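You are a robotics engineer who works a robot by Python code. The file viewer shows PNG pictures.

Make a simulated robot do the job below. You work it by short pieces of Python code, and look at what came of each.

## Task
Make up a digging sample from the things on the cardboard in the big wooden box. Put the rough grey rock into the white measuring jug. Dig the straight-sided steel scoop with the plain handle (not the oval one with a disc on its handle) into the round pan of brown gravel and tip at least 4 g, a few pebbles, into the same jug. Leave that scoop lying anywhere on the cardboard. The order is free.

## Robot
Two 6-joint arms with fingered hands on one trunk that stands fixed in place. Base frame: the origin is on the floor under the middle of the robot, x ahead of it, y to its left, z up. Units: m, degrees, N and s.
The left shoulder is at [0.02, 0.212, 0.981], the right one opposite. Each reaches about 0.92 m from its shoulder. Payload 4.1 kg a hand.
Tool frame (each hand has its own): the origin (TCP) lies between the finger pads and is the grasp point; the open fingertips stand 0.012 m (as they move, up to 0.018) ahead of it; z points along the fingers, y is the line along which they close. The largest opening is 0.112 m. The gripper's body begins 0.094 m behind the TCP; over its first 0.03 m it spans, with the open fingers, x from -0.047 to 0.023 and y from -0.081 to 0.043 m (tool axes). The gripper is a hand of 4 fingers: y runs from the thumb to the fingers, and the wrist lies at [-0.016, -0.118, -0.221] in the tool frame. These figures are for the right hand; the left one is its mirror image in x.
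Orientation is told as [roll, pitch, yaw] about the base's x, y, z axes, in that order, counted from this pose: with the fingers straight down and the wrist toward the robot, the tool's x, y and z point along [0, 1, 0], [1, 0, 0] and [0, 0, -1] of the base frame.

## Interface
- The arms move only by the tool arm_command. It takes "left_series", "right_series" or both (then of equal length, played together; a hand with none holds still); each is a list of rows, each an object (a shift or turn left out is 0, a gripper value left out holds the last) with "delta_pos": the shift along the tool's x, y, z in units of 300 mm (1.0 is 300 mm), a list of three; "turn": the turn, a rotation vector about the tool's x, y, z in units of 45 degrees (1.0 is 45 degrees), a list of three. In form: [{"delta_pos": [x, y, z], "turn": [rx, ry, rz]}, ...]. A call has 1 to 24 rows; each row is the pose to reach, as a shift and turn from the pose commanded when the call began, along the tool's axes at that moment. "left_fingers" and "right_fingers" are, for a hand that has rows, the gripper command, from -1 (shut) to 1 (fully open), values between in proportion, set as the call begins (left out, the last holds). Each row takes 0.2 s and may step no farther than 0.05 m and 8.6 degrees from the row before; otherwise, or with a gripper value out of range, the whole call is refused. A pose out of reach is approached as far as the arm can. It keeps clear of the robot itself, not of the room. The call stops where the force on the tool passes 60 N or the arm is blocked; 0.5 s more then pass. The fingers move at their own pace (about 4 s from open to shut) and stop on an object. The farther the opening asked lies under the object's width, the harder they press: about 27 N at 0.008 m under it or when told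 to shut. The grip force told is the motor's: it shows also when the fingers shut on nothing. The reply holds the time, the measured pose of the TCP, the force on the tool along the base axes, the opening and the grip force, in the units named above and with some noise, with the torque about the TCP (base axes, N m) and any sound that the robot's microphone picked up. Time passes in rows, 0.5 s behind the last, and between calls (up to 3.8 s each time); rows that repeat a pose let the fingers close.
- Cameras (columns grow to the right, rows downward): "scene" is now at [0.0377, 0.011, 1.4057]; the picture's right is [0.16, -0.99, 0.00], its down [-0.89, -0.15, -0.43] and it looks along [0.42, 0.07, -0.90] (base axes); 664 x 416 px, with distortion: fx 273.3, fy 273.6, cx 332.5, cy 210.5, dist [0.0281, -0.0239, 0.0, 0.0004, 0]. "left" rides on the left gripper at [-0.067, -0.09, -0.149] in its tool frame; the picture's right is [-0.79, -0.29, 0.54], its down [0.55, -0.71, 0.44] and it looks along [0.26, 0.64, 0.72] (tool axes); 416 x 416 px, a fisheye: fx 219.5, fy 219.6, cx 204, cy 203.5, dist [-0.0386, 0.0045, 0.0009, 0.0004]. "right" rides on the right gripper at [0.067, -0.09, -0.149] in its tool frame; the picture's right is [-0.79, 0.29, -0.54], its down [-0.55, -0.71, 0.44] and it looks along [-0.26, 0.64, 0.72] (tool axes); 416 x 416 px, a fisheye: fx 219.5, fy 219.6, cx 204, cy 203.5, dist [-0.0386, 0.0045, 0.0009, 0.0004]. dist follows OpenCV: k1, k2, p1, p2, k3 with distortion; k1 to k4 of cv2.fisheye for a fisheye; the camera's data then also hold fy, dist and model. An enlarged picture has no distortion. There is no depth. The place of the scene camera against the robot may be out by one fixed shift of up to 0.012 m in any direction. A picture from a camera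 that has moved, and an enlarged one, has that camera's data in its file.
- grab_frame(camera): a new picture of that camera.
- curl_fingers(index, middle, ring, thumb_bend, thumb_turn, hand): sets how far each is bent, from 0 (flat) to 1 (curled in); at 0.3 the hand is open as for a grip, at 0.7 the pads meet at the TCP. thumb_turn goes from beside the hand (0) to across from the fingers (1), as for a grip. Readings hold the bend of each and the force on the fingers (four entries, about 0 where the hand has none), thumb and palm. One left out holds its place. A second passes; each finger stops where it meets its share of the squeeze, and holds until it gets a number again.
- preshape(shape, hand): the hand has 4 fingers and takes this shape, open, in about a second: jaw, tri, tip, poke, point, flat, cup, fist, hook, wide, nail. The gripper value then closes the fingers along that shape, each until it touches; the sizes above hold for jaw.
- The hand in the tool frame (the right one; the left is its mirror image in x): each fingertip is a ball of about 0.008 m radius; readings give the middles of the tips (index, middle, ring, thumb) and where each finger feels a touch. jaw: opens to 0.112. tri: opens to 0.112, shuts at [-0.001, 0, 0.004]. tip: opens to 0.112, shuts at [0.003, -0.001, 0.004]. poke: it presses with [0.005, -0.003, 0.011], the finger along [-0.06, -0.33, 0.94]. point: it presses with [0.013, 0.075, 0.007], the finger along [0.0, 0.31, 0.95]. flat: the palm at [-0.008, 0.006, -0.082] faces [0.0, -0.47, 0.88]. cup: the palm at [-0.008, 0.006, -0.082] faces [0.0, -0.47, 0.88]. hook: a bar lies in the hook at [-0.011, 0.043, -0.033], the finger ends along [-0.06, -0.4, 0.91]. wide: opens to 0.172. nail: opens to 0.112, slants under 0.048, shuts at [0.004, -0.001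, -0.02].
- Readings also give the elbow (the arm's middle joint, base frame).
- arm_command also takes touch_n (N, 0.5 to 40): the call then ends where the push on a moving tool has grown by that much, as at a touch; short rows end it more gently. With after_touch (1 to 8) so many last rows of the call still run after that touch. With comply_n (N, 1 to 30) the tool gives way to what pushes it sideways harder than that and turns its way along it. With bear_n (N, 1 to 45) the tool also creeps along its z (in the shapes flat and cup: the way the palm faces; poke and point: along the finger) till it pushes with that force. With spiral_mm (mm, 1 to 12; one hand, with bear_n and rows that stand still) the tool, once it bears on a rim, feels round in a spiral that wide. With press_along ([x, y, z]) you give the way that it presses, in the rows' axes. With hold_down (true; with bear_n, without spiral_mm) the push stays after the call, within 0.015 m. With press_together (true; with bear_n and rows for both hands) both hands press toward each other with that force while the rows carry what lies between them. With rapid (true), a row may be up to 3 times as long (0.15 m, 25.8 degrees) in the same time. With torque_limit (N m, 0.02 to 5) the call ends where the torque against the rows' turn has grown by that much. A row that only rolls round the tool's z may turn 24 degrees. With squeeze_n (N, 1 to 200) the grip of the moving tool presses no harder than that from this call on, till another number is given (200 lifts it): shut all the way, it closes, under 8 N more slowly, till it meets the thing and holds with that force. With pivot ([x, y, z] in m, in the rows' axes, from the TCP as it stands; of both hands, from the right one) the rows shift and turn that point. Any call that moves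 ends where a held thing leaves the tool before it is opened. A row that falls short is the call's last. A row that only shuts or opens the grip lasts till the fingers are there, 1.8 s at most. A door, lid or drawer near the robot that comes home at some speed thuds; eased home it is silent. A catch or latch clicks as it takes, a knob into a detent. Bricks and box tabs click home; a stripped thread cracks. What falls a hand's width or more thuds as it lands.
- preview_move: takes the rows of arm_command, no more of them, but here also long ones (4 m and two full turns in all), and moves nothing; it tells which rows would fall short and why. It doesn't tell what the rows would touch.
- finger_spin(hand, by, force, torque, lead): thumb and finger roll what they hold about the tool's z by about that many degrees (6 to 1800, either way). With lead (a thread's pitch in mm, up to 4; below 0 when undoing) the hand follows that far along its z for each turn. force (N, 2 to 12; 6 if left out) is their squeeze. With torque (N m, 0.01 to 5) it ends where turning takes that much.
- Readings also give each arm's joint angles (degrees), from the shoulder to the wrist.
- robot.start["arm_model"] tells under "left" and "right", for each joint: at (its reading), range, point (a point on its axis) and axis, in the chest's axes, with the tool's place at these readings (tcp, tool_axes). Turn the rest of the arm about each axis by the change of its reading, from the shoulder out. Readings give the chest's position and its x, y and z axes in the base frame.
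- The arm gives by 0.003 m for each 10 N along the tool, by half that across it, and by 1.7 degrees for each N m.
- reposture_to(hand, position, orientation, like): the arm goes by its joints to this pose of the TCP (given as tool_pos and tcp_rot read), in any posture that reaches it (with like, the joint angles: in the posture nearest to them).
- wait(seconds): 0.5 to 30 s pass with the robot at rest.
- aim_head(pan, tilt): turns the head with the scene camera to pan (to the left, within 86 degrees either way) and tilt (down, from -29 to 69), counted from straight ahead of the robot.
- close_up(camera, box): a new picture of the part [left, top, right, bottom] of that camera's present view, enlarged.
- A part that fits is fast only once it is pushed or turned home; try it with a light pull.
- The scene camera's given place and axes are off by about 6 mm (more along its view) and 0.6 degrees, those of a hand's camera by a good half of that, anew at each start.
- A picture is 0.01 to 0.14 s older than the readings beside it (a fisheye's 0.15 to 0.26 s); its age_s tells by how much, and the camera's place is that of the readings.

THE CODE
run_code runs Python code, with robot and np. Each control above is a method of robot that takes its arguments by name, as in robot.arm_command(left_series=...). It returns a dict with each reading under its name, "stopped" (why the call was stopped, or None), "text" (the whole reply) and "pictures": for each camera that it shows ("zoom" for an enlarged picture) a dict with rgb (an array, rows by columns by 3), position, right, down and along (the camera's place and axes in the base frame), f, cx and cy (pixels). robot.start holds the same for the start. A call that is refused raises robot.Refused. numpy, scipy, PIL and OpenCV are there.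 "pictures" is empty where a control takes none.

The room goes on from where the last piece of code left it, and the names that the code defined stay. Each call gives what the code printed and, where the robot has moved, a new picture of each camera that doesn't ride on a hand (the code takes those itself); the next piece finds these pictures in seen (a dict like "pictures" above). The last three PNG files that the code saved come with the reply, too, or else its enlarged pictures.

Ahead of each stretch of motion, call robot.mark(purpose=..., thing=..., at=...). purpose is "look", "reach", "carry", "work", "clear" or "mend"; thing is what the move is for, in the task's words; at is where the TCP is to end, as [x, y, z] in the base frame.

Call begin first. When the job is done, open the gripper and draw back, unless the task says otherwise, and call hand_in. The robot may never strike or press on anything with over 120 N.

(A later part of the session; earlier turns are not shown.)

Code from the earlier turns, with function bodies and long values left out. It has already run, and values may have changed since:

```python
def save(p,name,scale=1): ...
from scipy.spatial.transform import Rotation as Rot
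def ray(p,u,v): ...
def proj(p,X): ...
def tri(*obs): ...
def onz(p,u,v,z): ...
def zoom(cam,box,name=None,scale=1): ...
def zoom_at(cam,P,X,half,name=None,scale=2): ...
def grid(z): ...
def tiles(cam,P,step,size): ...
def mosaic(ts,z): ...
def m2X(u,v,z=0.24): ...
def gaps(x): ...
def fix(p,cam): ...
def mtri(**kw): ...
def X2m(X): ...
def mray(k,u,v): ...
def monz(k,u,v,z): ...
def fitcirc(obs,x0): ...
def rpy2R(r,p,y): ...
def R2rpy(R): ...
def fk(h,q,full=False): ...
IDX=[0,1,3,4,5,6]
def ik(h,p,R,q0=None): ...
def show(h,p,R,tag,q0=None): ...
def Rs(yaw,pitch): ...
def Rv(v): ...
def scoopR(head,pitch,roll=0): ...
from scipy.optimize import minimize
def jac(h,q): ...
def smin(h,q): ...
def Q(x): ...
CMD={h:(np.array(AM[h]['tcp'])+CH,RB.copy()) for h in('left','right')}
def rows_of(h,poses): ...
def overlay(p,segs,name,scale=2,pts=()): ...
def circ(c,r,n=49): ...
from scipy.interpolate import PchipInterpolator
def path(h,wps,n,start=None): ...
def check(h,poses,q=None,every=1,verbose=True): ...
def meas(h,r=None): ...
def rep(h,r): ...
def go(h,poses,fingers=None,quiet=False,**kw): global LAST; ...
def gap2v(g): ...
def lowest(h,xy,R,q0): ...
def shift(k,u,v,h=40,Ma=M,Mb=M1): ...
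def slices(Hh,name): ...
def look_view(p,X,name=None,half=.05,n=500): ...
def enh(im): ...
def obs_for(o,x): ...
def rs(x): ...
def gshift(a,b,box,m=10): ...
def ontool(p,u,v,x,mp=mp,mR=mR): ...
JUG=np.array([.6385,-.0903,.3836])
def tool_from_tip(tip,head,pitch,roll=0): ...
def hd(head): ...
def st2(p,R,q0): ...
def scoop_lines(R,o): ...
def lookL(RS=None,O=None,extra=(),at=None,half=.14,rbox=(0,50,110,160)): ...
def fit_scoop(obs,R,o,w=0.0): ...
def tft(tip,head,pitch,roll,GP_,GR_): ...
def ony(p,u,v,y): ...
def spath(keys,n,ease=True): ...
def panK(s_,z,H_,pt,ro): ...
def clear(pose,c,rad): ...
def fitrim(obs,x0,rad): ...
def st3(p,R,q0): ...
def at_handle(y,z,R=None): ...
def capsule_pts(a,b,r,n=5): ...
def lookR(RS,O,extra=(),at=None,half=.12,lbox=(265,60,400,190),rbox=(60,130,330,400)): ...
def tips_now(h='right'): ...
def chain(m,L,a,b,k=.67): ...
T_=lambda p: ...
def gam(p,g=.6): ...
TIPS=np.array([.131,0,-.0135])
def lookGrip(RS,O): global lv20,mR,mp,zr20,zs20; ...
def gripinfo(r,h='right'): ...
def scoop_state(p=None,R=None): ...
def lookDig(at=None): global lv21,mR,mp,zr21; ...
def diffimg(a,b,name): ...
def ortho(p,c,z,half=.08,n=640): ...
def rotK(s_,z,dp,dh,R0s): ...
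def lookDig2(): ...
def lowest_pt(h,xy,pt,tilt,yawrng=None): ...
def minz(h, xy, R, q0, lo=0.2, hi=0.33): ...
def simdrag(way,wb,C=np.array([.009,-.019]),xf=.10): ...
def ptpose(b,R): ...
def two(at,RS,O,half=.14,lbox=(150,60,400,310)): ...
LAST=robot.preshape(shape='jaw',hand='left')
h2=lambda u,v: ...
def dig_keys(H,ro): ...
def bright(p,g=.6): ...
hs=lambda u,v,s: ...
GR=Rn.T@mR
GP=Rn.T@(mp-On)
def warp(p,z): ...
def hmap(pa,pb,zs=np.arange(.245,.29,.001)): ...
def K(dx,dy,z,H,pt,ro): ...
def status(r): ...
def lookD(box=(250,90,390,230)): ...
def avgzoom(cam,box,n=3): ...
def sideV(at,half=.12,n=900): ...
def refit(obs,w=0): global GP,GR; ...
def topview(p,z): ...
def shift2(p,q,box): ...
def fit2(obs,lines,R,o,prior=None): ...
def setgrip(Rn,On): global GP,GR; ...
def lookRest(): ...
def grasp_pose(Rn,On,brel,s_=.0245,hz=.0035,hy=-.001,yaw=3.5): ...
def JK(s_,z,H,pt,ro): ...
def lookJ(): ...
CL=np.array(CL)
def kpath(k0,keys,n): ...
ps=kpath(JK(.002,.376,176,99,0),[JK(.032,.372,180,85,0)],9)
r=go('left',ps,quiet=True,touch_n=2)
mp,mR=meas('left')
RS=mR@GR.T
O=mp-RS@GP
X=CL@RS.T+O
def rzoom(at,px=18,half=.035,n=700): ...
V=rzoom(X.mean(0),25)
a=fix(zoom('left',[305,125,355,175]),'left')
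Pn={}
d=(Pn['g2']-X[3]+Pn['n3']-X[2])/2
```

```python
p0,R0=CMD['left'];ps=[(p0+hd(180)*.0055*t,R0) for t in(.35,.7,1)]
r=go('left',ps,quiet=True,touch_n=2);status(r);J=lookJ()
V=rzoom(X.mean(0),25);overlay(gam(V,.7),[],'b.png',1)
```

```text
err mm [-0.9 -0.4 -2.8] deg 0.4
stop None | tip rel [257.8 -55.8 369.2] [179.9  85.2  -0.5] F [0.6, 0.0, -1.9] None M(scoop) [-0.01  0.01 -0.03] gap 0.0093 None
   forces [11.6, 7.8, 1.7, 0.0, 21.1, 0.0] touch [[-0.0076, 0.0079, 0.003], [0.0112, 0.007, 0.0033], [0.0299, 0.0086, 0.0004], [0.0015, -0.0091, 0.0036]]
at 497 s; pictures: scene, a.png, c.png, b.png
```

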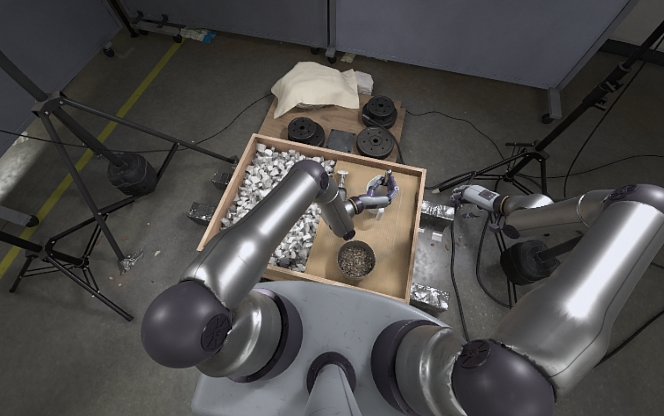

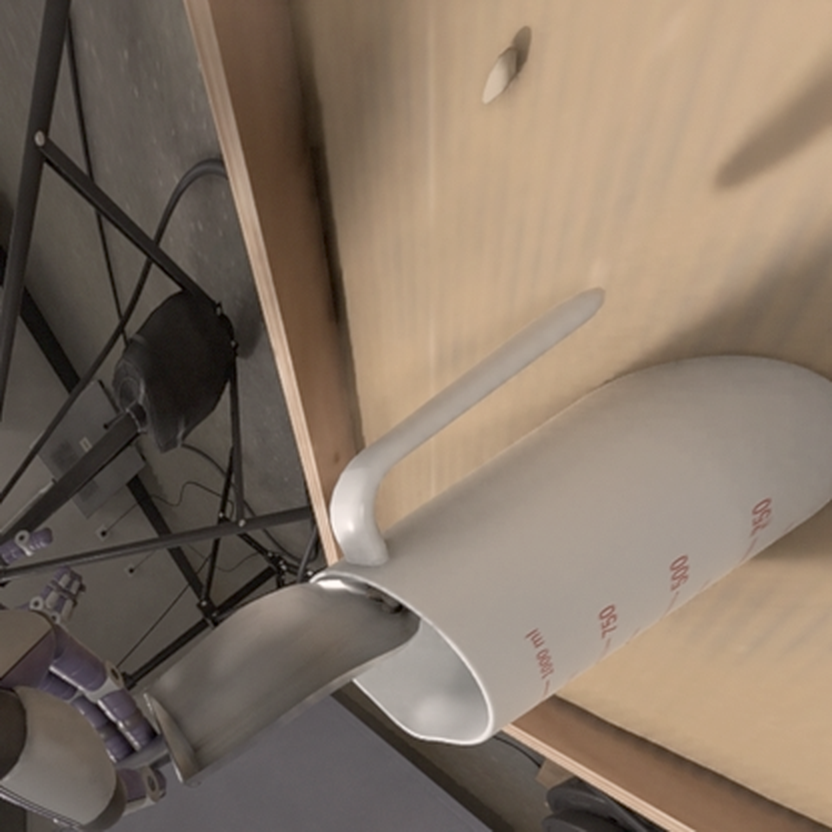

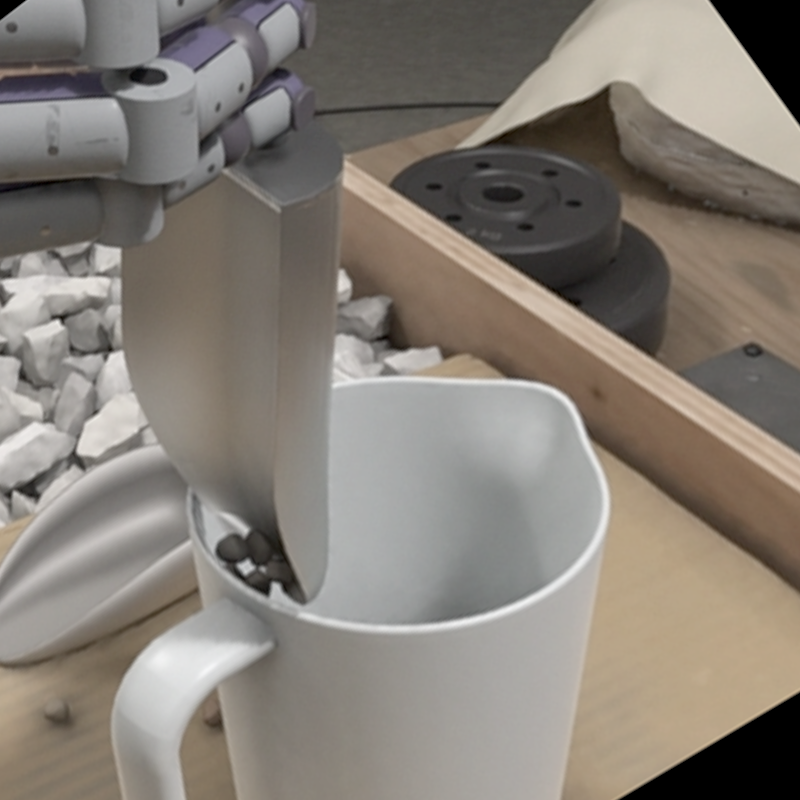

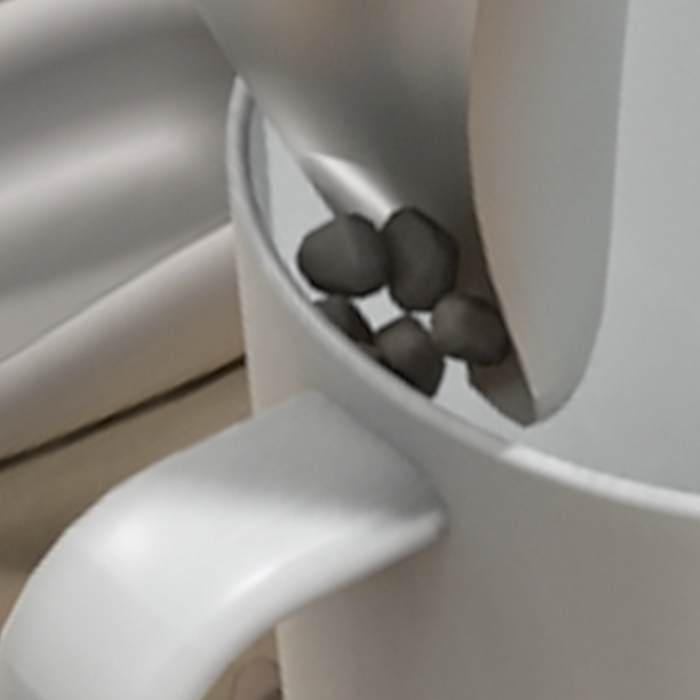

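```python
q0=np.array(LAST['left_joint angles'],float)
NL=np.array([-np.sin(np.radians(66)),0,np.cos(np.radians(66))])
def steepest(tip,q0,lat=25):
    def st_(x):
        p,R=fk('left',Q(x));RS=R@GR.T;return p+RS@(TIPS-GP),RS
    dv=np.array([np.cos(np.radians(66)),0,np.sin(np.radians(66))])
    cons=[{'type':'eq','fun':lambda x:(st_(x)[0]-tip)*1000},{'type':'ineq','fun':lambda x:(np.sin(np.radians(lat))-abs(st_(x)[1][2,1]))*100}]
    s=minimize(lambda x:(st_(x)[1]@dv)[2]*1000,q0[IDX],constraints=cons,bounds=[(-60,120),(0,117.3),(2,140),(-164,164),(-114,-5),(-171,171)],method='SLSQP',options={'maxiter':300})
    RS=st_(s.x)[1];g=RS.T@[0,0,-1]
    return s.success,np.round(s.x),'pitch %.0f lateral %.0f'%(np.degrees(np.arctan2(g[0],-g[2])),np.degrees(np.arcsin(g[1]))),'open side to %.0f'%(np.degrees(np.arctan2(RS[1,2],RS[0,2]))%360),RS
for z in(.376,.39,.405,.42):
    for dx in(0,-.015):
        for lat in(2,15,30): print(z,dx,lat,steepest(np.array([JUG[0]+dx,JUG[1],z]),q0,lat)[:4])
```

```text
0.376 0 2 (True, array([   6.,  117.,   61.,  -67.,  -77., -115.]), 'pitch 102 lateral 2', 'open side to 169')
0.376 0 15 (True, array([   7.,  117.,   62.,  -74.,  -71., -128.]), 'pitch 110 lateral 15', 'open side to 159')
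0.376 0 30 (True, array([   7.,  117.,   62.,  -78.,  -66., -137.]), 'pitch 115 lateral 24', 'open side to 151')
0.376 -0.015 2 (True, array([   8.,  117.,   63.,  -71.,  -79., -118.]), 'pitch 103 lateral 2', 'open side to 166')
0.376 -0.015 15 (True, array([   9.,  117.,   64.,  -78.,  -72., -131.]), 'pitch 111 lateral 15', 'open side to 156')
0.376 -0.015 30 (True, array([  10.,  117.,   64.,  -81.,  -68., -139.]), 'pitch 116 lateral 24', 'open side to 149')
0.39 0 2 (True, array([   7.,  117.,   62.,  -70.,  -80., -119.]), 'pitch 106 lateral 2', 'open side to 168')
0.39 0 15 (True, array([   8.,  117.,   63.,  -77.,  -74., -132.]), 'pitch 114 lateral 15', 'open side to 157')
0.39 0 30 (True, array([   9.,  117.,   63.,  -80.,  -70., -139.]), 'pitch 118 lateral 23', 'open side to 151')
0.39 -0.015 2 (True, array([  10.,  117.,   64.,  -74.,  -81., -121.]), 'pitch 107 lateral 2', 'open side to 165')
0.39 -0.015 15 (True, array([  10.,  117.,   65.,  -80.,  -75., -134.]), 'pitch 115 lateral 15', 'open side to 155')
0.39 -0.015 30 (True, array([  11.,  117.,   65.,  -83.,  -71., -141.]), 'pitch 119 lateral 22', 'open side to 149')
0.405 0 2 (True, array([   9.,  117.,   63.,  -73.,  -82., -122.]), 'pitch 110 lateral 2', 'open side to 167')
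0.405 0 15 (True, array([   9.,  117.,   64.,  -79.,  -76., -135.]), 'pitch 118 lateral 15', 'open side to 157')
0.405 0 30 (True, array([  10.,  117.,   64.,  -81.,  -73., -141.]), 'pitch 121 lateral 21', 'open side to 151')
0.405 -0.015 2 (True, array([  11.,  117.,   65.,  -77.,  -83., -124.]), 'pitch 111 lateral 2', 'open side to 165')
0.405 -0.015 15 (True, array([  12.,  117.,   65.,  -83.,  -77., -137.]), 'pitch 119 lateral 15', 'open side to 155')
0.405 -0.015 30 (True, array([  12.,  117.,   65.,  -84.,  -73., -142.]), 'pitch 122 lateral 21', 'open side to 150')
0.42 0 2 (True, array([  10.,  117.,   64.,  -75.,  -85., -126.]), 'pitch 114 lateral 2', 'open side to 166')
0.42 0 15 (True, array([  10.,  117.,   64.,  -81.,  -78., -138.]), 'pitch 122 lateral 15', 'open side to 156')
0.42 0 30 (True, array([  11.,  117.,   64.,  -82.,  -75., -143.]), 'pitch 124 lateral 20', 'open side to 151')
0.42 -0.015 2 (True, array([  12.,  117.,   65.,  -79.,  -85., -128.]), 'pitch 115 lateral 2', 'open side to 164')
0.42 -0.015 15 (True, array([  12.,  117.,   66.,  -85.,  -78., -140.]), 'pitch 123 lateral 15', 'open side to 154')
0.42 -0.015 30 (True, array([  13.,  117.,   66.,  -86.,  -76., -144.]), 'pitch 125 lateral 19', 'open side to 150')
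at 497 s; pictures: none, as the robot has not moved
```

```python
from scipy.spatial.transform import Slerp
def tippath(keys,n,start=None):
    p,R=start or CMD['left'];RS0=R@GR.T;ks=[(p+RS0@(TIPS-GP),RS0)]+list(keys);Rm=ks[len(ks)//2][1]
    V=np.array([np.concatenate([t,Rot.from_matrix(R_@Rm.T).as_rotvec()*.25]) for t,R_ in ks])
    s=np.concatenate([[0],np.cumsum(np.linalg.norm(np.diff(V,axis=0),axis=1)+1e-6)]);s/=s[-1];t=np.arange(1,n+1)/n;t=.25*t+.75*t*t*(3-2*t)
    out=[]
    for w in PchipInterpolator(s,V)(t):
        R_=Rot.from_rotvec(w[3:]/.25).as_matrix()@Rm;out.append((w[:3]+R_@(GP-TIPS),R_@GR))
    return out
tipE=np.array([JUG[0]+.006,JUG[1]-.003,.388]);o=steepest(tipE,q0,18);print(o[:4]);RE=o[4]
ps=tippath([(tipE+[0,0,.003],RE)],12);check('left',ps,every=2);print([clear(p,JUG,.0585) for p in ps])
print(robot.preview_move(left_series=rows_of('left',ps))['text'][:80],np.round(ps[-1][0]+ps[-1][1]@np.array([-.067,-.09,-.149]),3),np.round(ps[-1][0]+ps[-1][1]@np.array([.016,-.118,-.221]),3))
```

```text
(True, array([   7.,  117.,   62.,  -76.,  -71., -133.]), 'pitch 114 lateral 18', 'open side to 156')
0 [ 0.593 -0.092  0.529] [  89.    5. -104.] [  -5.  109.   78.  -41.  -76. -112.] e0.0 dq1 s0.102 step 0.002 1.4
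2 [ 0.587 -0.097  0.531] [  93.    8. -106.] [  -4.  110.   77.  -46.  -77. -117.] e0.0 dq3 s0.097 step 0.004 3.3
4 [ 0.578 -0.103  0.531] [  99.   13. -109.] [  -1.  111.   75.  -53.  -76. -122.] e0.0 dq4 s0.090 step 0.005 4.3
6 [ 0.568 -0.107  0.528] [ 104.   18. -112.] [   2.  113.   72.  -60.  -75. -128.] e0.0 dq4 s0.081 step 0.005 4.5
8 [ 0.561 -0.109  0.524] [ 110.   24. -115.] [   4.  115.   68.  -68.  -73. -131.] e0.0 dq4 s0.071 step 0.004 3.9
10 [ 0.556 -0.11   0.52 ] [ 113.   27. -116.] [   6.  116.   64.  -74.  -72. -133.] e0.0 dq2 s0.064 step 0.003 2.4
11 [ 0.554 -0.11   0.518] [ 114.   28. -117.] [   7.  117.   63.  -75.  -71. -133.] e0.0 dq1 s0.062 step 0.002 1.4
[6.4, 7.2, 8.3, 9.9, 11.8, 13.9, 15.1, 15.4, 16.1, 17.0, 17.9, 18.5]
every row is in reach
left fingertips at the last pose, as now bent (base frame) [0.518 0.061 0.454] [0.43  0.108 0.508]
at 501 s; pictures: scene
```

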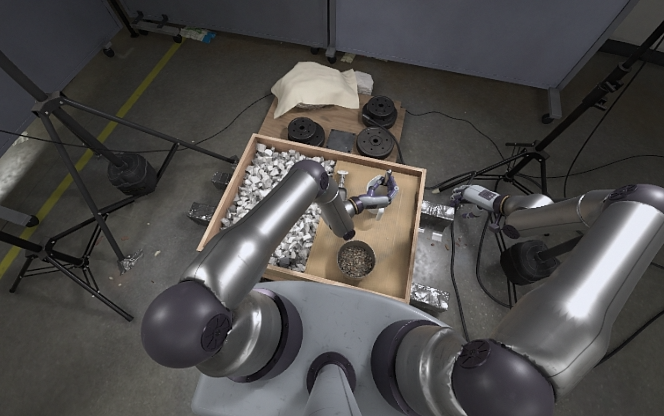

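```python
robot.mark(purpose='work',thing='white measuring jug',at=[float(a) for a in ps[-1][0]])
r=go('left',ps,quiet=True);status(r);J=lookJ()
```

```text
err mm [-1.4  0.9 -2.7] deg 0.6
stop None | tip rel [300.  -56.9 388.2] [  19.2   60.4 -140.3] F [0.2, 0.4, -1.6] None M(scoop) [0.01 0.   0.  ] gap 0.0093 None
   forces [12.1, 7.2, 2.0, 0.0, 21.2, 0.0] touch [[-0.0079, 0.0077, 0.003], [0.0114, 0.007, 0.0039], [0.0302, 0.0081, 0.001], [0.0011, -0.0075, 0.0032]]
at 504 s; pictures: scene, a.png, b.png, c.png
```

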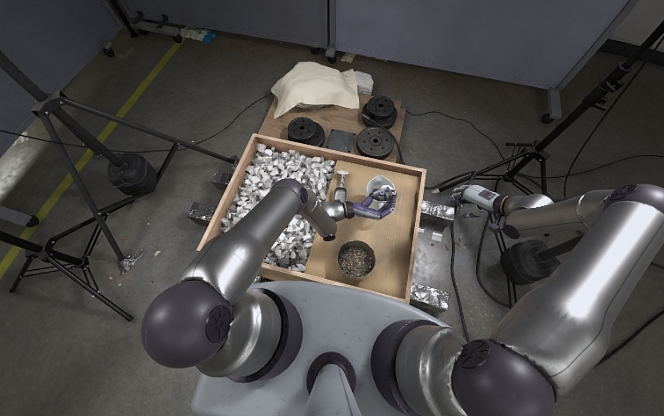

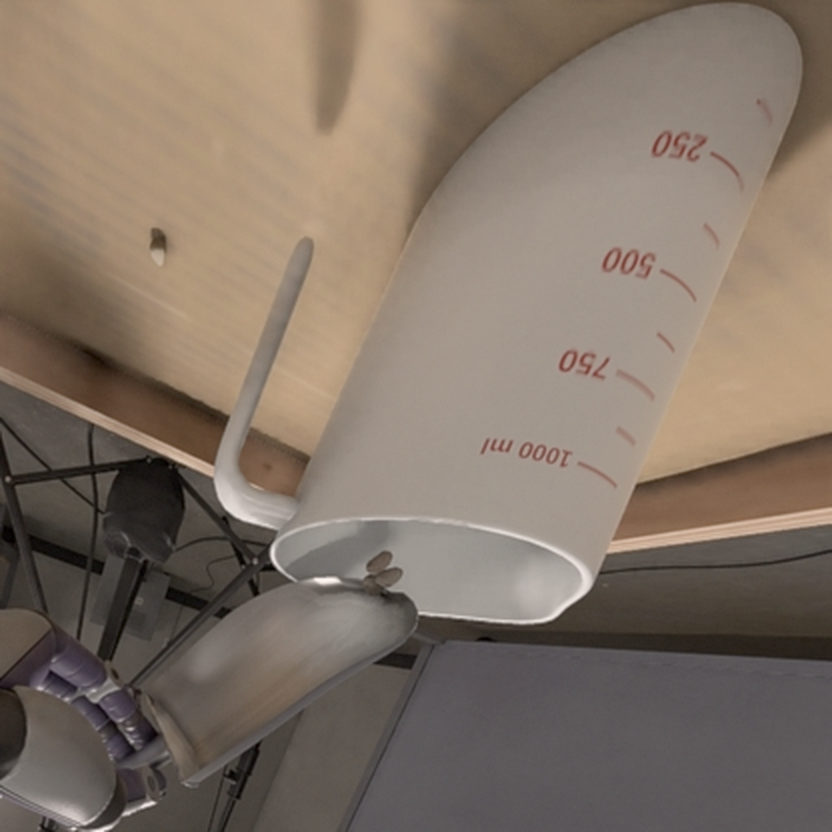

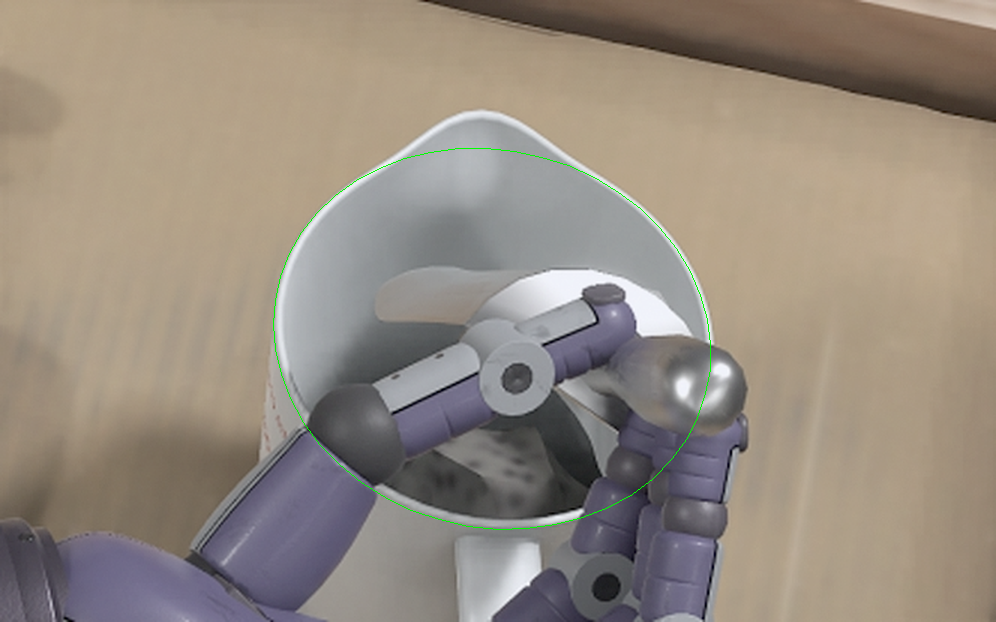

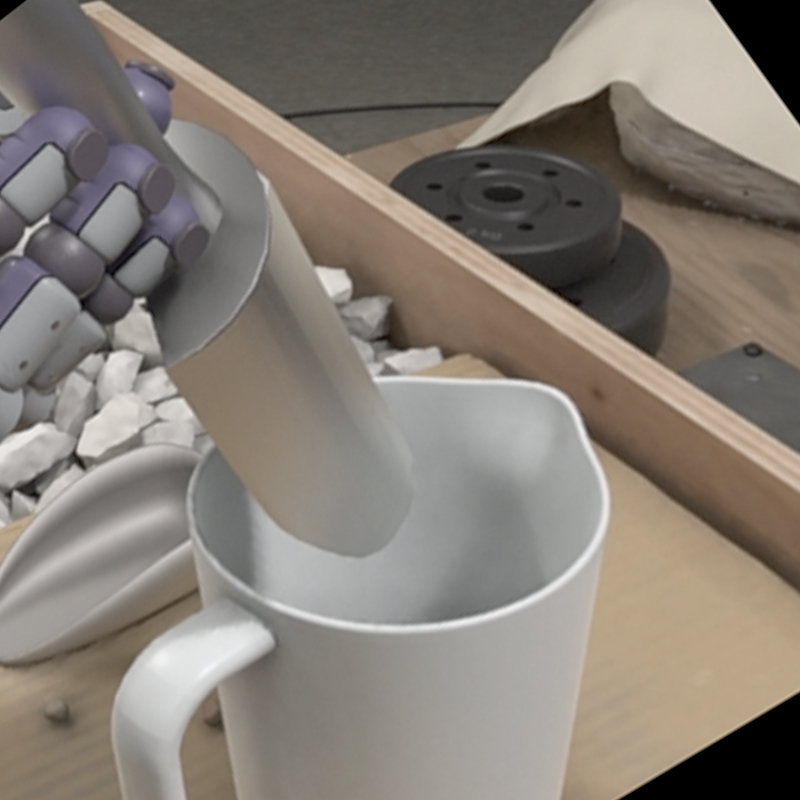

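```python
a=fix(zoom('left',[295,115,365,185]),'left');overlay(gam(a,.7),[],'a.png',2)
sj=fix(zoom('scene',[330,170,430,250]),'scene');overlay(gam(sj,.7),[],'b.png',2)
```

```text
at 509 s; pictures: a.png, b.png
```

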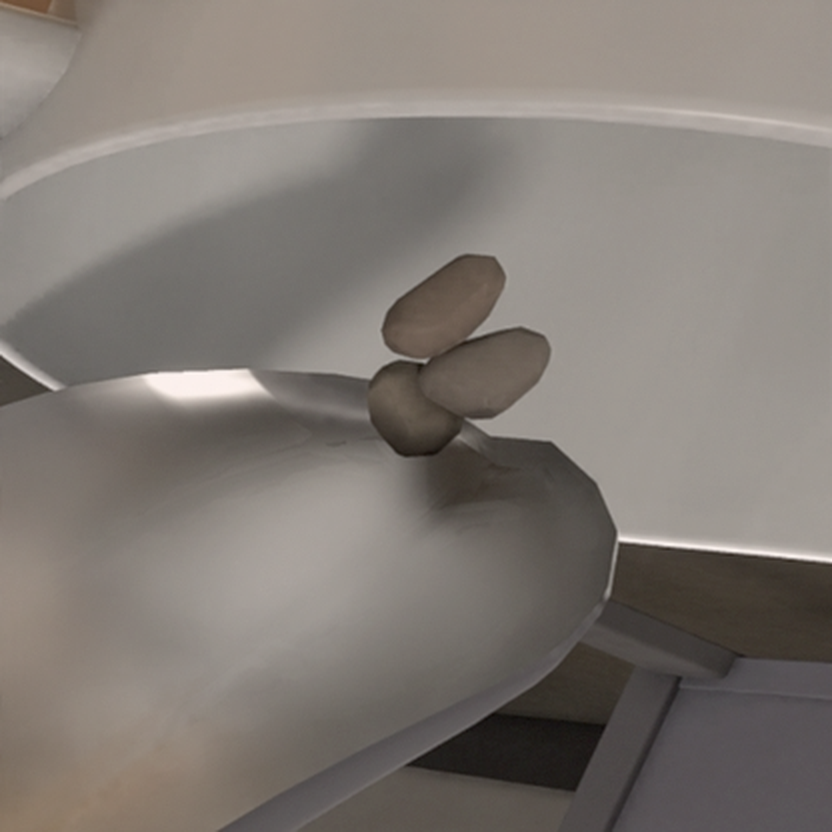

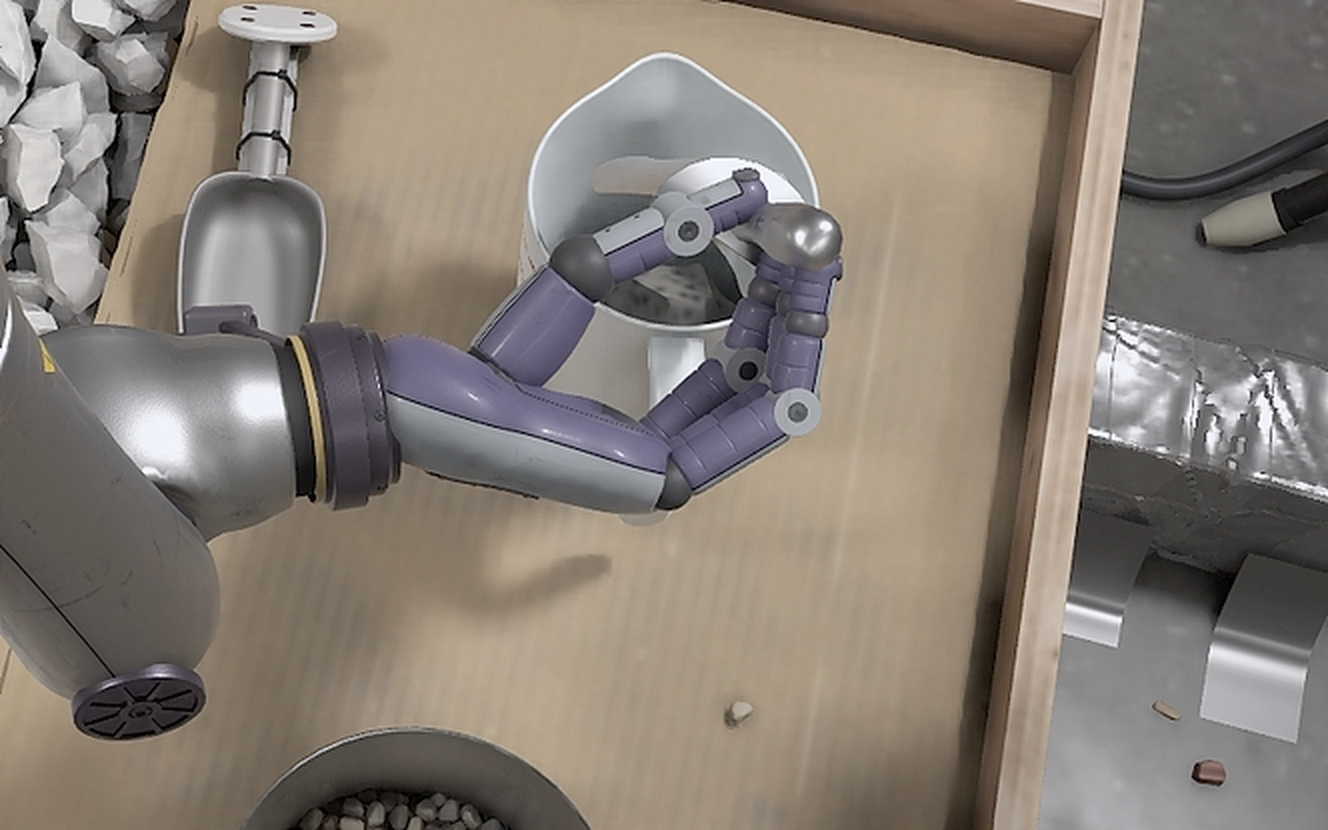

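```python
q0=np.array(LAST['left_joint angles'],float)
tipE=np.array([JUG[0]+.016,JUG[1]-.007,.407]);o=steepest(tipE,q0,17);print(o[:4]);RE=o[4]
ps=tippath([(tipE+[0,0,.002],RE)],3);pe,Re=ps[-1];sh=hd(156)*.028
ps+=[(pe+sh,Re),(pe,Re),(pe+sh,Re),(pe,Re),(pe+sh,Re),(pe+sh*.3,Re)]
check('left',ps,every=1);print([clear(p,JUG,.0585) for p in ps])
r=go('left',ps,quiet=True,rapid=True);status(r);J=lookJ()
```

```text
(True, array([   6.,  117.,   61.,  -75.,  -74., -134.]), 'pitch 117 lateral 17', 'open side to 157')
0 [ 0.555 -0.11   0.522] [ 115.   28. -116.] [   7.  117.   63.  -75.  -72. -134.] e0.0 dq1 s0.062 step 0.004 0.9
1 [ 0.557 -0.111  0.529] [ 117.   28. -115.] [   6.  117.   63.  -75.  -73. -134.] e0.0 dq1 s0.062 step 0.006 1.5
2 [ 0.558 -0.111  0.532] [ 118.   28. -114.] [   6.  117.   62.  -75.  -74. -135.] e0.0 dq1 s0.061 step 0.004 0.9
3 [ 0.533 -0.1    0.532] [ 118.   28. -114.] [   8.  114.   71.  -75.  -75. -141.] e0.0 dq9 s0.072 step 0.028 0.0
4 [ 0.558 -0.111  0.532] [ 118.   28. -114.] [   6.  117.   62.  -75.  -74. -135.] e0.0 dq9 s0.061 step 0.028 0.0
5 [ 0.533 -0.1    0.532] [ 118.   28. -114.] [   8.  114.   71.  -75.  -75. -141.] e0.0 dq9 s0.072 step 0.028 0.0
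6 [ 0.558 -0.111  0.532] [ 118.   28. -114.] [   6.  117.   62.  -75.  -74. -135.] e0.0 dq9 s0.061 step 0.028 0.0
7 [ 0.533 -0.1    0.532] [ 118.   28. -114.] [   8.  114.   71.  -75.  -75. -141.] e0.0 dq9 s0.072 step 0.028 0.0
8 [ 0.551 -0.108  0.532] [ 118.   28. -114.] [   7.  116.   65.  -75.  -74. -137.] e0.0 dq6 s0.065 step 0.020 0.0
[22.5, 29.3, 33.6, 29.3, 33.6, 29.3, 33.6, 29.3, 32.6]
err mm [-2.  -0.5 -4.9] deg 0.3
stop None | tip rel [301.4 -59.3 403.6] [  15.1   58.4 -145.9] F [-0.4, -1.1, -1.5] None M(scoop) [-0.05 -0.05  0.03] gap 0.0097 None
   forces [12.2, 7.1, 2.1, 0.0, 21.2, 0.0] touch [[-0.0085, 0.0076, 0.0028], [0.011, 0.0073, 0.0039], [0.0295, 0.0082, 0.0013], [0.0013, -0.0085, 0.0036]]
at 515 s; pictures: scene, a.png, b.png, c.png
```

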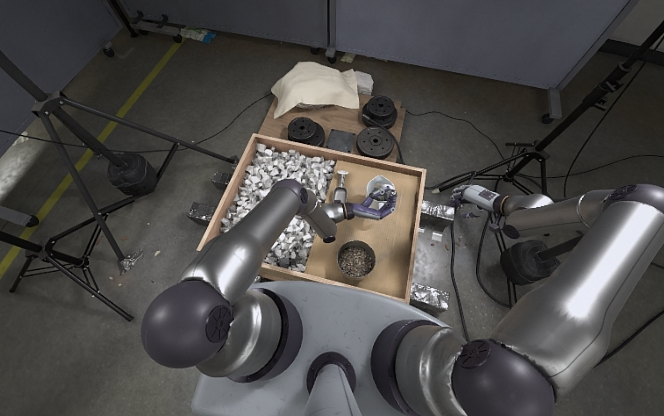

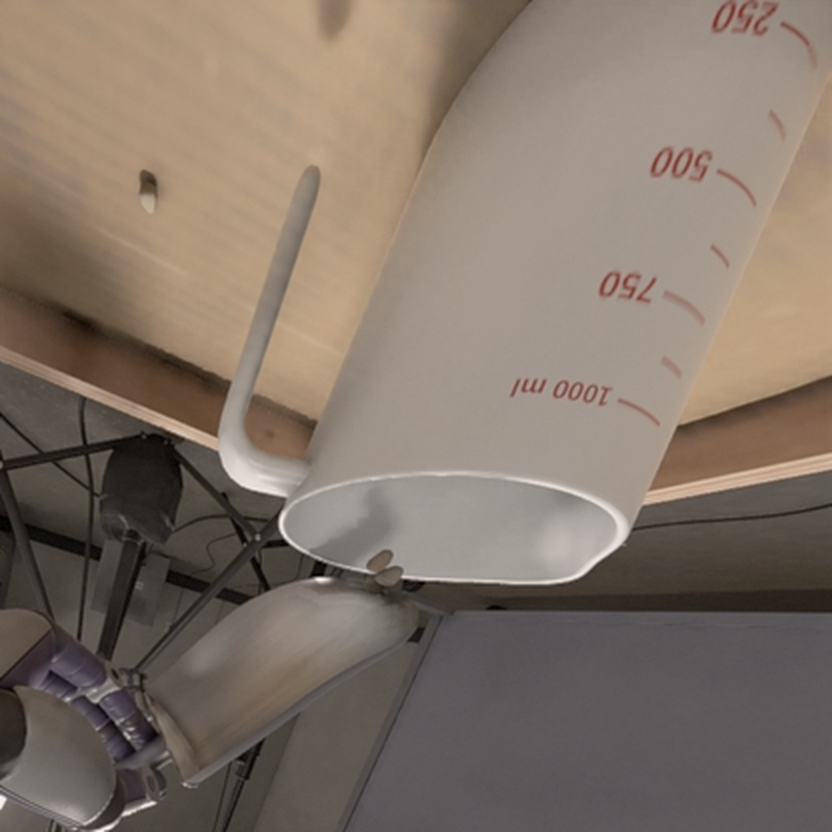

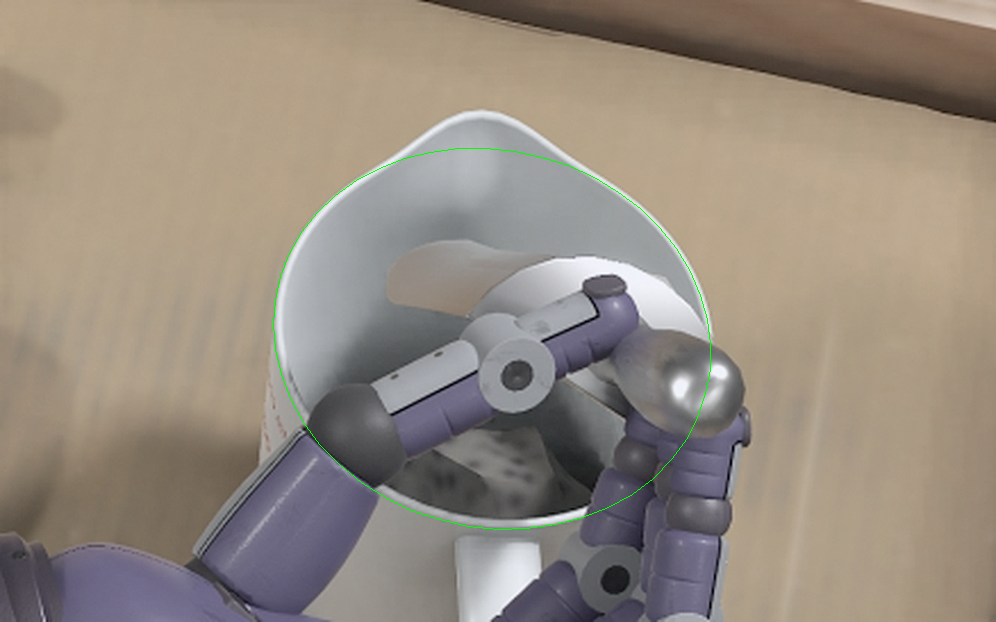

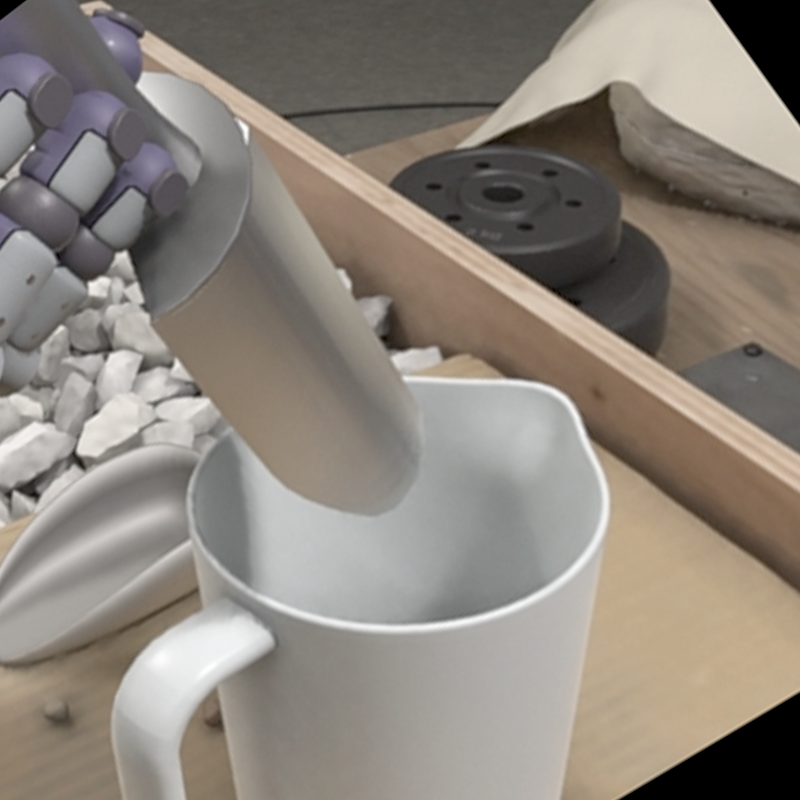

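```python
q0=np.array(LAST['left_joint angles'],float)
for z in(.42,.44,.46,.48):
    for lat in(5,12,20,35): print(z,lat,steepest(np.array([JUG[0]+.002,JUG[1]-.002,z]),q0,lat)[:4])
def mostdown(pt,X,q0):
    def st_(x):
        p,R=fk('left',Q(x));RS=R@GR.T;return p+RS@(X-GP),RS
    s=minimize(lambda x:st_(x)[1][2,2]*1000,q0,constraints=[{'type':'eq','fun':lambda x:(st_(x)[0]-pt)*1000}],bounds=[(-60,120),(0,117.3),(2,145),(-164,164),(-114,114),(-171,171)],method='SLSQP',options={'maxiter':300})
    RS=st_(s.x)[1];g=RS.T@[0,0,-1];return s.success,np.round(s.x),np.round(g,2),round(np.degrees(np.arccos(-g[2])))
for X_ in(TIPS,np.array([.12,.028,.005]),np.array([.09,.035,.0155])):
    for qq in(q0[IDX],[40,115,70,-120,-60,-130],[10,115,80,100,70,40],[-20,110,80,40,-90,-160]):
        print(X_,mostdown(np.array([JUG[0],JUG[1],.42]),X_,qq))
```

```text
0.42 5 (True, array([   9.,  117.,   63.,  -76.,  -83., -128.]), 'pitch 115 lateral 5', 'open side to 164')
0.42 12 (True, array([  10.,  117.,   64.,  -79.,  -79., -135.]), 'pitch 120 lateral 12', 'open side to 158')
0.42 20 (True, array([  10.,  117.,   64.,  -82.,  -75., -142.]), 'pitch 124 lateral 20', 'open side to 152')
0.42 35 (True, array([  10.,  117.,   64.,  -82.,  -75., -142.]), 'pitch 124 lateral 20', 'open side to 152')
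0.44 5 (True, array([  10.,  117.,   64.,  -79.,  -86., -132.]), 'pitch 120 lateral 5', 'open side to 163')
0.44 12 (True, array([  11.,  117.,   64.,  -81.,  -82., -139.]), 'pitch 124 lateral 12', 'open side to 158')
0.44 20 (True, array([  11.,  117.,   64.,  -83.,  -79., -145.]), 'pitch 128 lateral 18', 'open side to 152')
0.44 35 (True, array([  11.,  117.,   64.,  -83.,  -79., -145.]), 'pitch 128 lateral 18', 'open side to 152')
0.46 5 (True, array([  11.,  117.,   64.,  -81.,  -88., -136.]), 'pitch 125 lateral 5', 'open side to 163')
0.46 12 (True, array([  11.,  117.,   65.,  -84.,  -84., -143.]), 'pitch 129 lateral 12', 'open side to 157')
0.46 20 (True, array([  12.,  117.,   65.,  -85.,  -82., -147.]), 'pitch 131 lateral 16', 'open side to 153')
0.46 35 (True, array([  12.,  117.,   65.,  -85.,  -82., -147.]), 'pitch 131 lateral 16', 'open side to 153')
0.48 5 (True, array([  12.,  117.,   65.,  -83.,  -91., -140.]), 'pitch 129 lateral 5', 'open side to 163')
0.48 12 (True, array([  12.,  117.,   65.,  -85.,  -86., -147.]), 'pitch 133 lateral 12', 'open side to 156')
0.48 20 (True, array([  12.,  117.,   65.,  -86.,  -85., -149.]), 'pitch 135 lateral 14', 'open side to 154')
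0.48 35 (True, array([  12.,  117.,   65.,  -86.,  -85., -149.]), 'pitch 135 lateral 14', 'open side to 154')
[ 0.131   0.     -0.0135] (True, array([  11.,  117.,   64.,  -86.,  -66., -157.]), array([0.6 , 0.57, 0.56]), 124)
[ 0.131   0.     -0.0135] (True, array([  11.,  117.,   64.,  -86.,  -66., -157.]), array([0.6 , 0.57, 0.56]), 124)
[ 0.131   0.     -0.0135] (True, array([  9., 117.,  40.,  85.,  63.,  53.]), array([0.62, 0.59, 0.51]), 121)
[ 0.131   0.     -0.0135] (True, array([  11.,  117.,   64.,  -86.,  -66., -157.]), array([0.6 , 0.57, 0.56]), 124)
[0.12  0.028 0.005] (True, array([  10.,  117.,   64.,  -81.,  -67., -164.]), array([0.51, 0.6 , 0.62]), 128)
[0.12  0.028 0.005] (True, array([  10.,  117.,   64.,  -81.,  -67., -164.]), array([0.51, 0.6 , 0.62]), 128)
[0.12  0.028 0.005] (True, array([  9., 117.,  39.,  90.,  62.,  45.]), array([0.53, 0.63, 0.57]), 124)
[0.12  0.028 0.005] (True, array([  10.,  117.,   64.,  -81.,  -67., -164.]), array([0.51, 0.6 , 0.62]), 128)
[0.09   0.035  0.0155] (True, array([   6.,  117.,   61.,  -72.,  -63., -167.]), array([0.45, 0.68, 0.58]), 125)
[0.09   0.035  0.0155] (True, array([   6.,  117.,   61.,  -72.,  -63., -167.]), array([0.45, 0.68, 0.58]), 125)
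[0.09   0.035  0.0155] (True, array([  7., 117.,  38.,  95.,  54.,  42.]), array([0.47, 0.71, 0.52]), 122)
[0.09   0.035  0.0155] (True, array([   6.,  117.,   61.,  -72.,  -63., -167.]), array([0.45, 0.68, 0.58]), 125)
at 515 s; pictures: none, as the robot has not moved
```

```python
tipE=np.array([JUG[0]+.008,JUG[1]-.004,.47]);o=steepest(tipE,q0,13);print(o[:4]);RE=o[4]
ps=tippath([(tipE+[0,0,.002],RE)],9);check('left',ps,every=2)
r=go('left',ps+[ps[-1]],quiet=True);status(r);J=lookJ()
```

```text
(True, array([  11.,  117.,   64.,  -83.,  -85., -145.]), 'pitch 131 lateral 13', 'open side to 156')
0 [ 0.549 -0.107  0.535] [ 119.   28. -114.] [   7.  116.   65.  -75.  -75. -137.] e0.0 dq1 s0.065 step 0.003 0.8
2 [ 0.543 -0.103  0.544] [ 122.   27. -113.] [   8.  116.   66.  -77.  -77. -140.] e0.0 dq1 s0.066 step 0.007 1.8
4 [ 0.536 -0.098  0.557] [ 127.   27. -111.] [   9.  116.   66.  -79.  -80. -142.] e0.0 dq2 s0.066 step 0.008 2.2
6 [ 0.53  -0.093  0.567] [ 131.   26. -110.] [  10.  117.   65.  -82.  -83. -144.] e0.0 dq1 s0.065 step 0.006 1.8
8 [ 0.526 -0.091  0.573] [ 133.   26. -109.] [  11.  117.   65.  -83.  -85. -145.] e0.0 dq1 s0.064 step 0.002 0.8
err mm [-1.2 -0.8 -3.9] deg 0.4
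stop None | tip rel [302.  -59.8 467.4] [   1.9   47.4 -160.3] F [-0.5, 0.8, -1.5] None M(scoop) [-0.   -0.06 -0.02] gap 0.0097 None
   forces [13.1, 6.9, 2.1, 0.1, 21.9, 0.0] touch [[-0.0086, 0.0075, 0.003], [0.011, 0.0062, 0.0039], [0.0297, 0.008, 0.0012], [0.0012, -0.0084, 0.0042]]
at 523 s; pictures: scene, a.png, b.png, c.png
```

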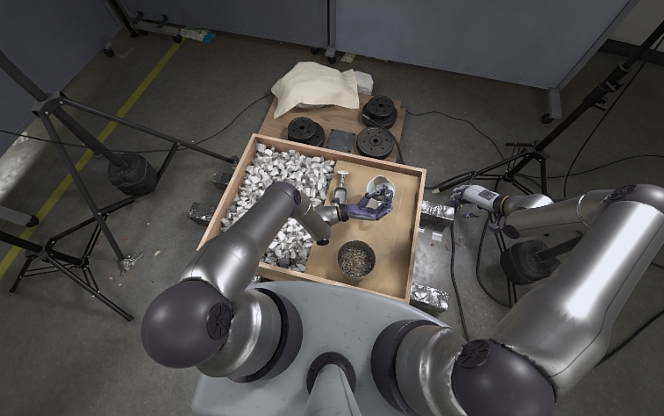

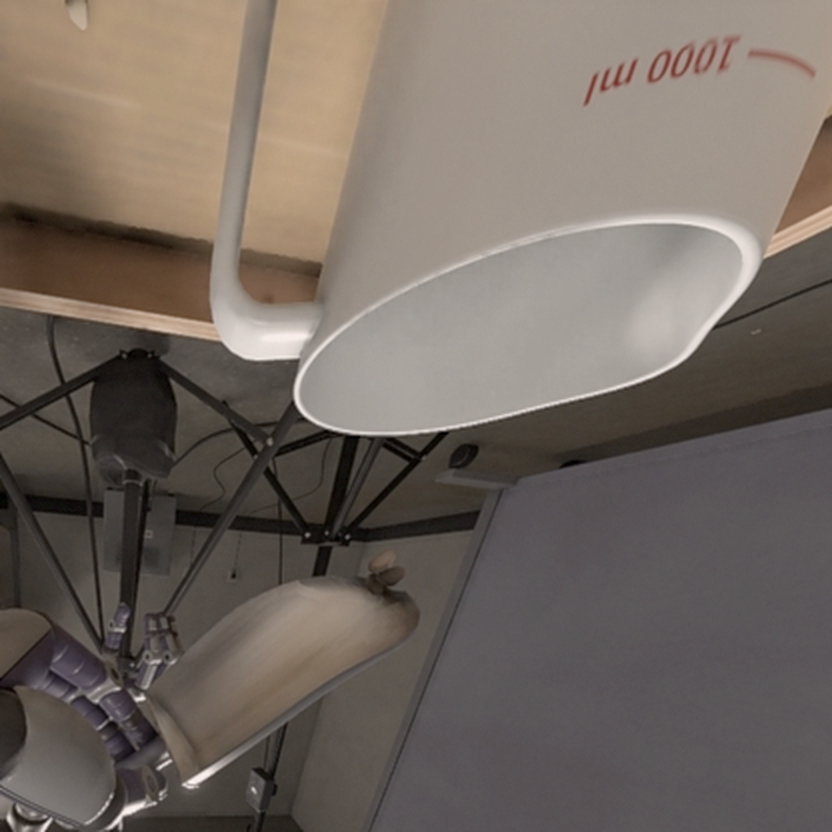

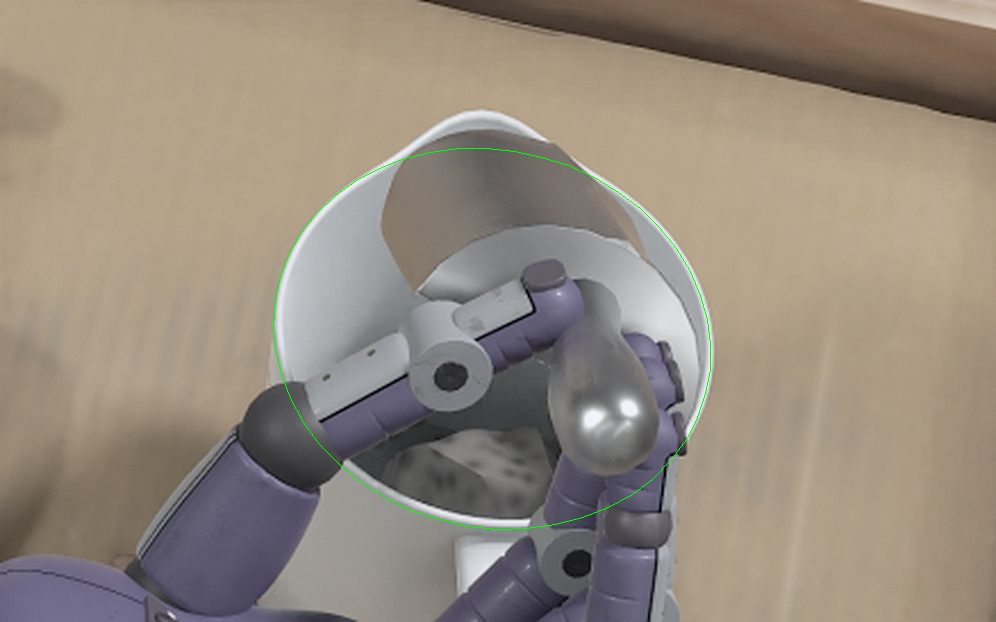

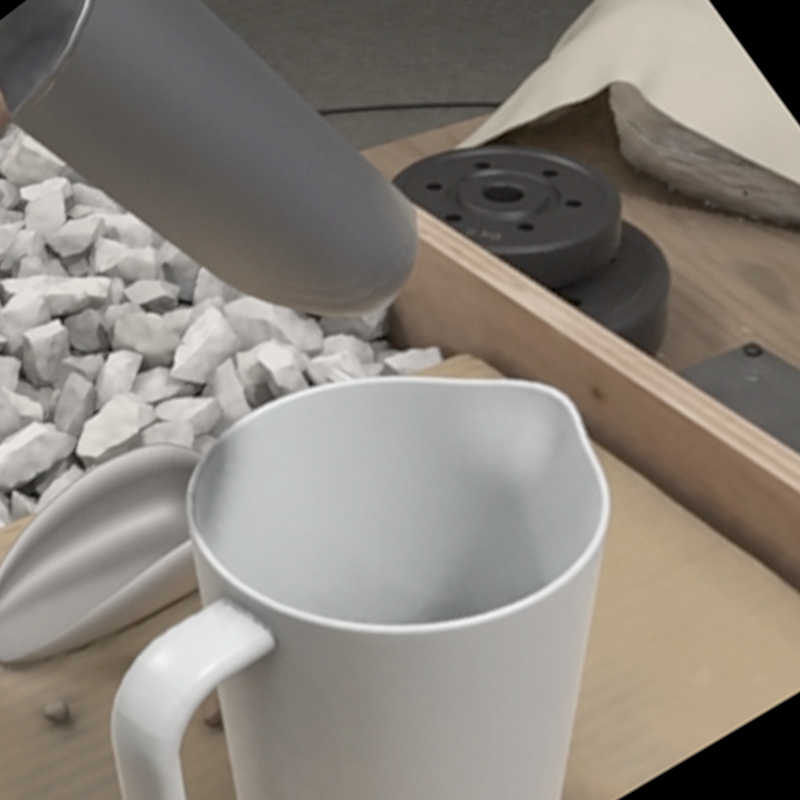

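```python
def JT(r_,ang,z,H,pt): return (np.array([*(JUG+hd(ang)*r_)[:2],z]),scoopR(H,pt,0))
ps=tippath([JT(.005,180,.395,175,100),JT(.028,190,.373,186,82)],14);q=check('left',ps,every=3);print([clear(p,JUG,.0585) for p in ps])
ps2=tippath([JT(.039,188,.373,184,80),JT(.0425,178,.374,180,80),JT(.042,166,.375,174,80),JT(.012,170,.378,178,84)],16,start=ps[-1]);print([clear(p,JUG,.057) for p in ps2])
sv=CMD['left'];CMD['left']=ps[-1];check('left',ps2,q,every=3);CMD['left']=sv
robot.mark(purpose='work',thing='white measuring jug',at=[float(a) for a in ps2[-1][0]])
r=go('left',ps,quiet=True);status(r)
r=go('left',ps2,quiet=True,touch_n=3);status(r);J=lookJ()
```

```text
0 [ 0.529 -0.09   0.572] [ 132.   25. -109.] [  10.  117.   65.  -82.  -85. -144.] e0.0 dq1 s0.064 step 0.003 1.6
3 [ 0.547 -0.086  0.563] [ 123.   18. -110.] [   9.  117.   65.  -76.  -85. -135.] e0.0 dq3 s0.067 step 0.008 4.4
6 [ 0.573 -0.085  0.55 ] [ 110.   11. -108.] [   4.  115.   69.  -63.  -84. -125.] e0.0 dq5 s0.078 step 0.010 5.4
9 [ 0.599 -0.09   0.539] [  96.    6. -103.] [  -3.  112.   74.  -46.  -80. -115.] e0.0 dq6 s0.094 step 0.008 5.0
12 [ 0.611 -0.095  0.531] [ 87.   4. -98.] [  -9.  109.   75.  -32.  -75. -109.] e0.0 dq4 s0.108 step 0.004 2.9
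13 [ 0.613 -0.095  0.53 ] [ 86.   4. -97.] [ -10.  109.   75.  -30.  -74. -108.] e0.0 dq2 s0.110 step 0.002 1.7
[85.0, 79.9, 73.3, 65.5, 57.4, 49.5, 42.3, 36.0, 30.7, 25.4, 20.4, 16.3, 13.3, 11.5]
[9.4, 8.2, 7.5, 6.2, 5.4, 4.6, 3.7, 3.0, 2.9, 4.0, 7.1, 11.1, 13.5, 16.7, 19.6, 21.7]
0 [ 0.612 -0.095  0.53 ] [ 85.   4. -97.] [ -10.  109.   76.  -30.  -74. -108.] e0.0 dq0 s0.110 step 0.001 0.5
3 [ 0.606 -0.095  0.53 ] [  84.    4. -100.] [  -9.  107.   78.  -33.  -73. -107.] e0.0 dq1 s0.109 step 0.002 1.0
6 [ 0.603 -0.087  0.531] [  84.    4. -105.] [  -4.  106.   80.  -42.  -71. -106.] e0.0 dq4 s0.101 step 0.003 2.1
9 [ 0.606 -0.081  0.532] [  84.    4. -109.] [  -1.  105.   79.  -51.  -69. -104.] e0.0 dq0 s0.093 step 0.001 0.2
12 [ 0.615 -0.084  0.534] [  86.    4. -108.] [  -2.  106.   76.  -49.  -69. -105.] e0.0 dq1 s0.093 step 0.004 1.1
15 [ 0.623 -0.088  0.535] [  87.    5. -105.] [  -4.  108.   73.  -45.  -71. -106.] e0.0 dq1 s0.094 step 0.002 0.8
err mm [-1.7 -0.2 -3.3] deg 0.4
stop None | tip rel [266.8 -59.7 369.7] [183.8  82.2  -2.4] F [0.6, 0.6, -1.4] None M(scoop) [-0.    0.01 -0.01] gap 0.0092 None
   forces [12.0, 7.1, 2.4, 0.0, 21.2, 0.0] touch [[-0.0083, 0.0074, 0.0033], [0.0111, 0.0077, 0.0038], [0.0304, 0.0084, 0.0002], [0.001, -0.0096, 0.0036]]
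err mm [-2.6  1.1 -2.9] deg 0.3
stop None | tip rel [280.8 -52.  375.1] [176.6  83.8  -1.4] F [-0.3, 0.5, -1.5] None M(scoop) [ 0.02 -0.02 -0.01] gap 0.0093 None
   forces [12.7, 6.6, 2.7, 0.0, 22.1, 0.1] touch [[-0.0077, 0.0085, 0.0038], [0.01, 0.0073, 0.0029], [0.0296, 0.008, 0.0011], [0.0009, -0.0098, 0.0042]]
at 531 s; pictures: scene, a.png, b.png, c.png
```

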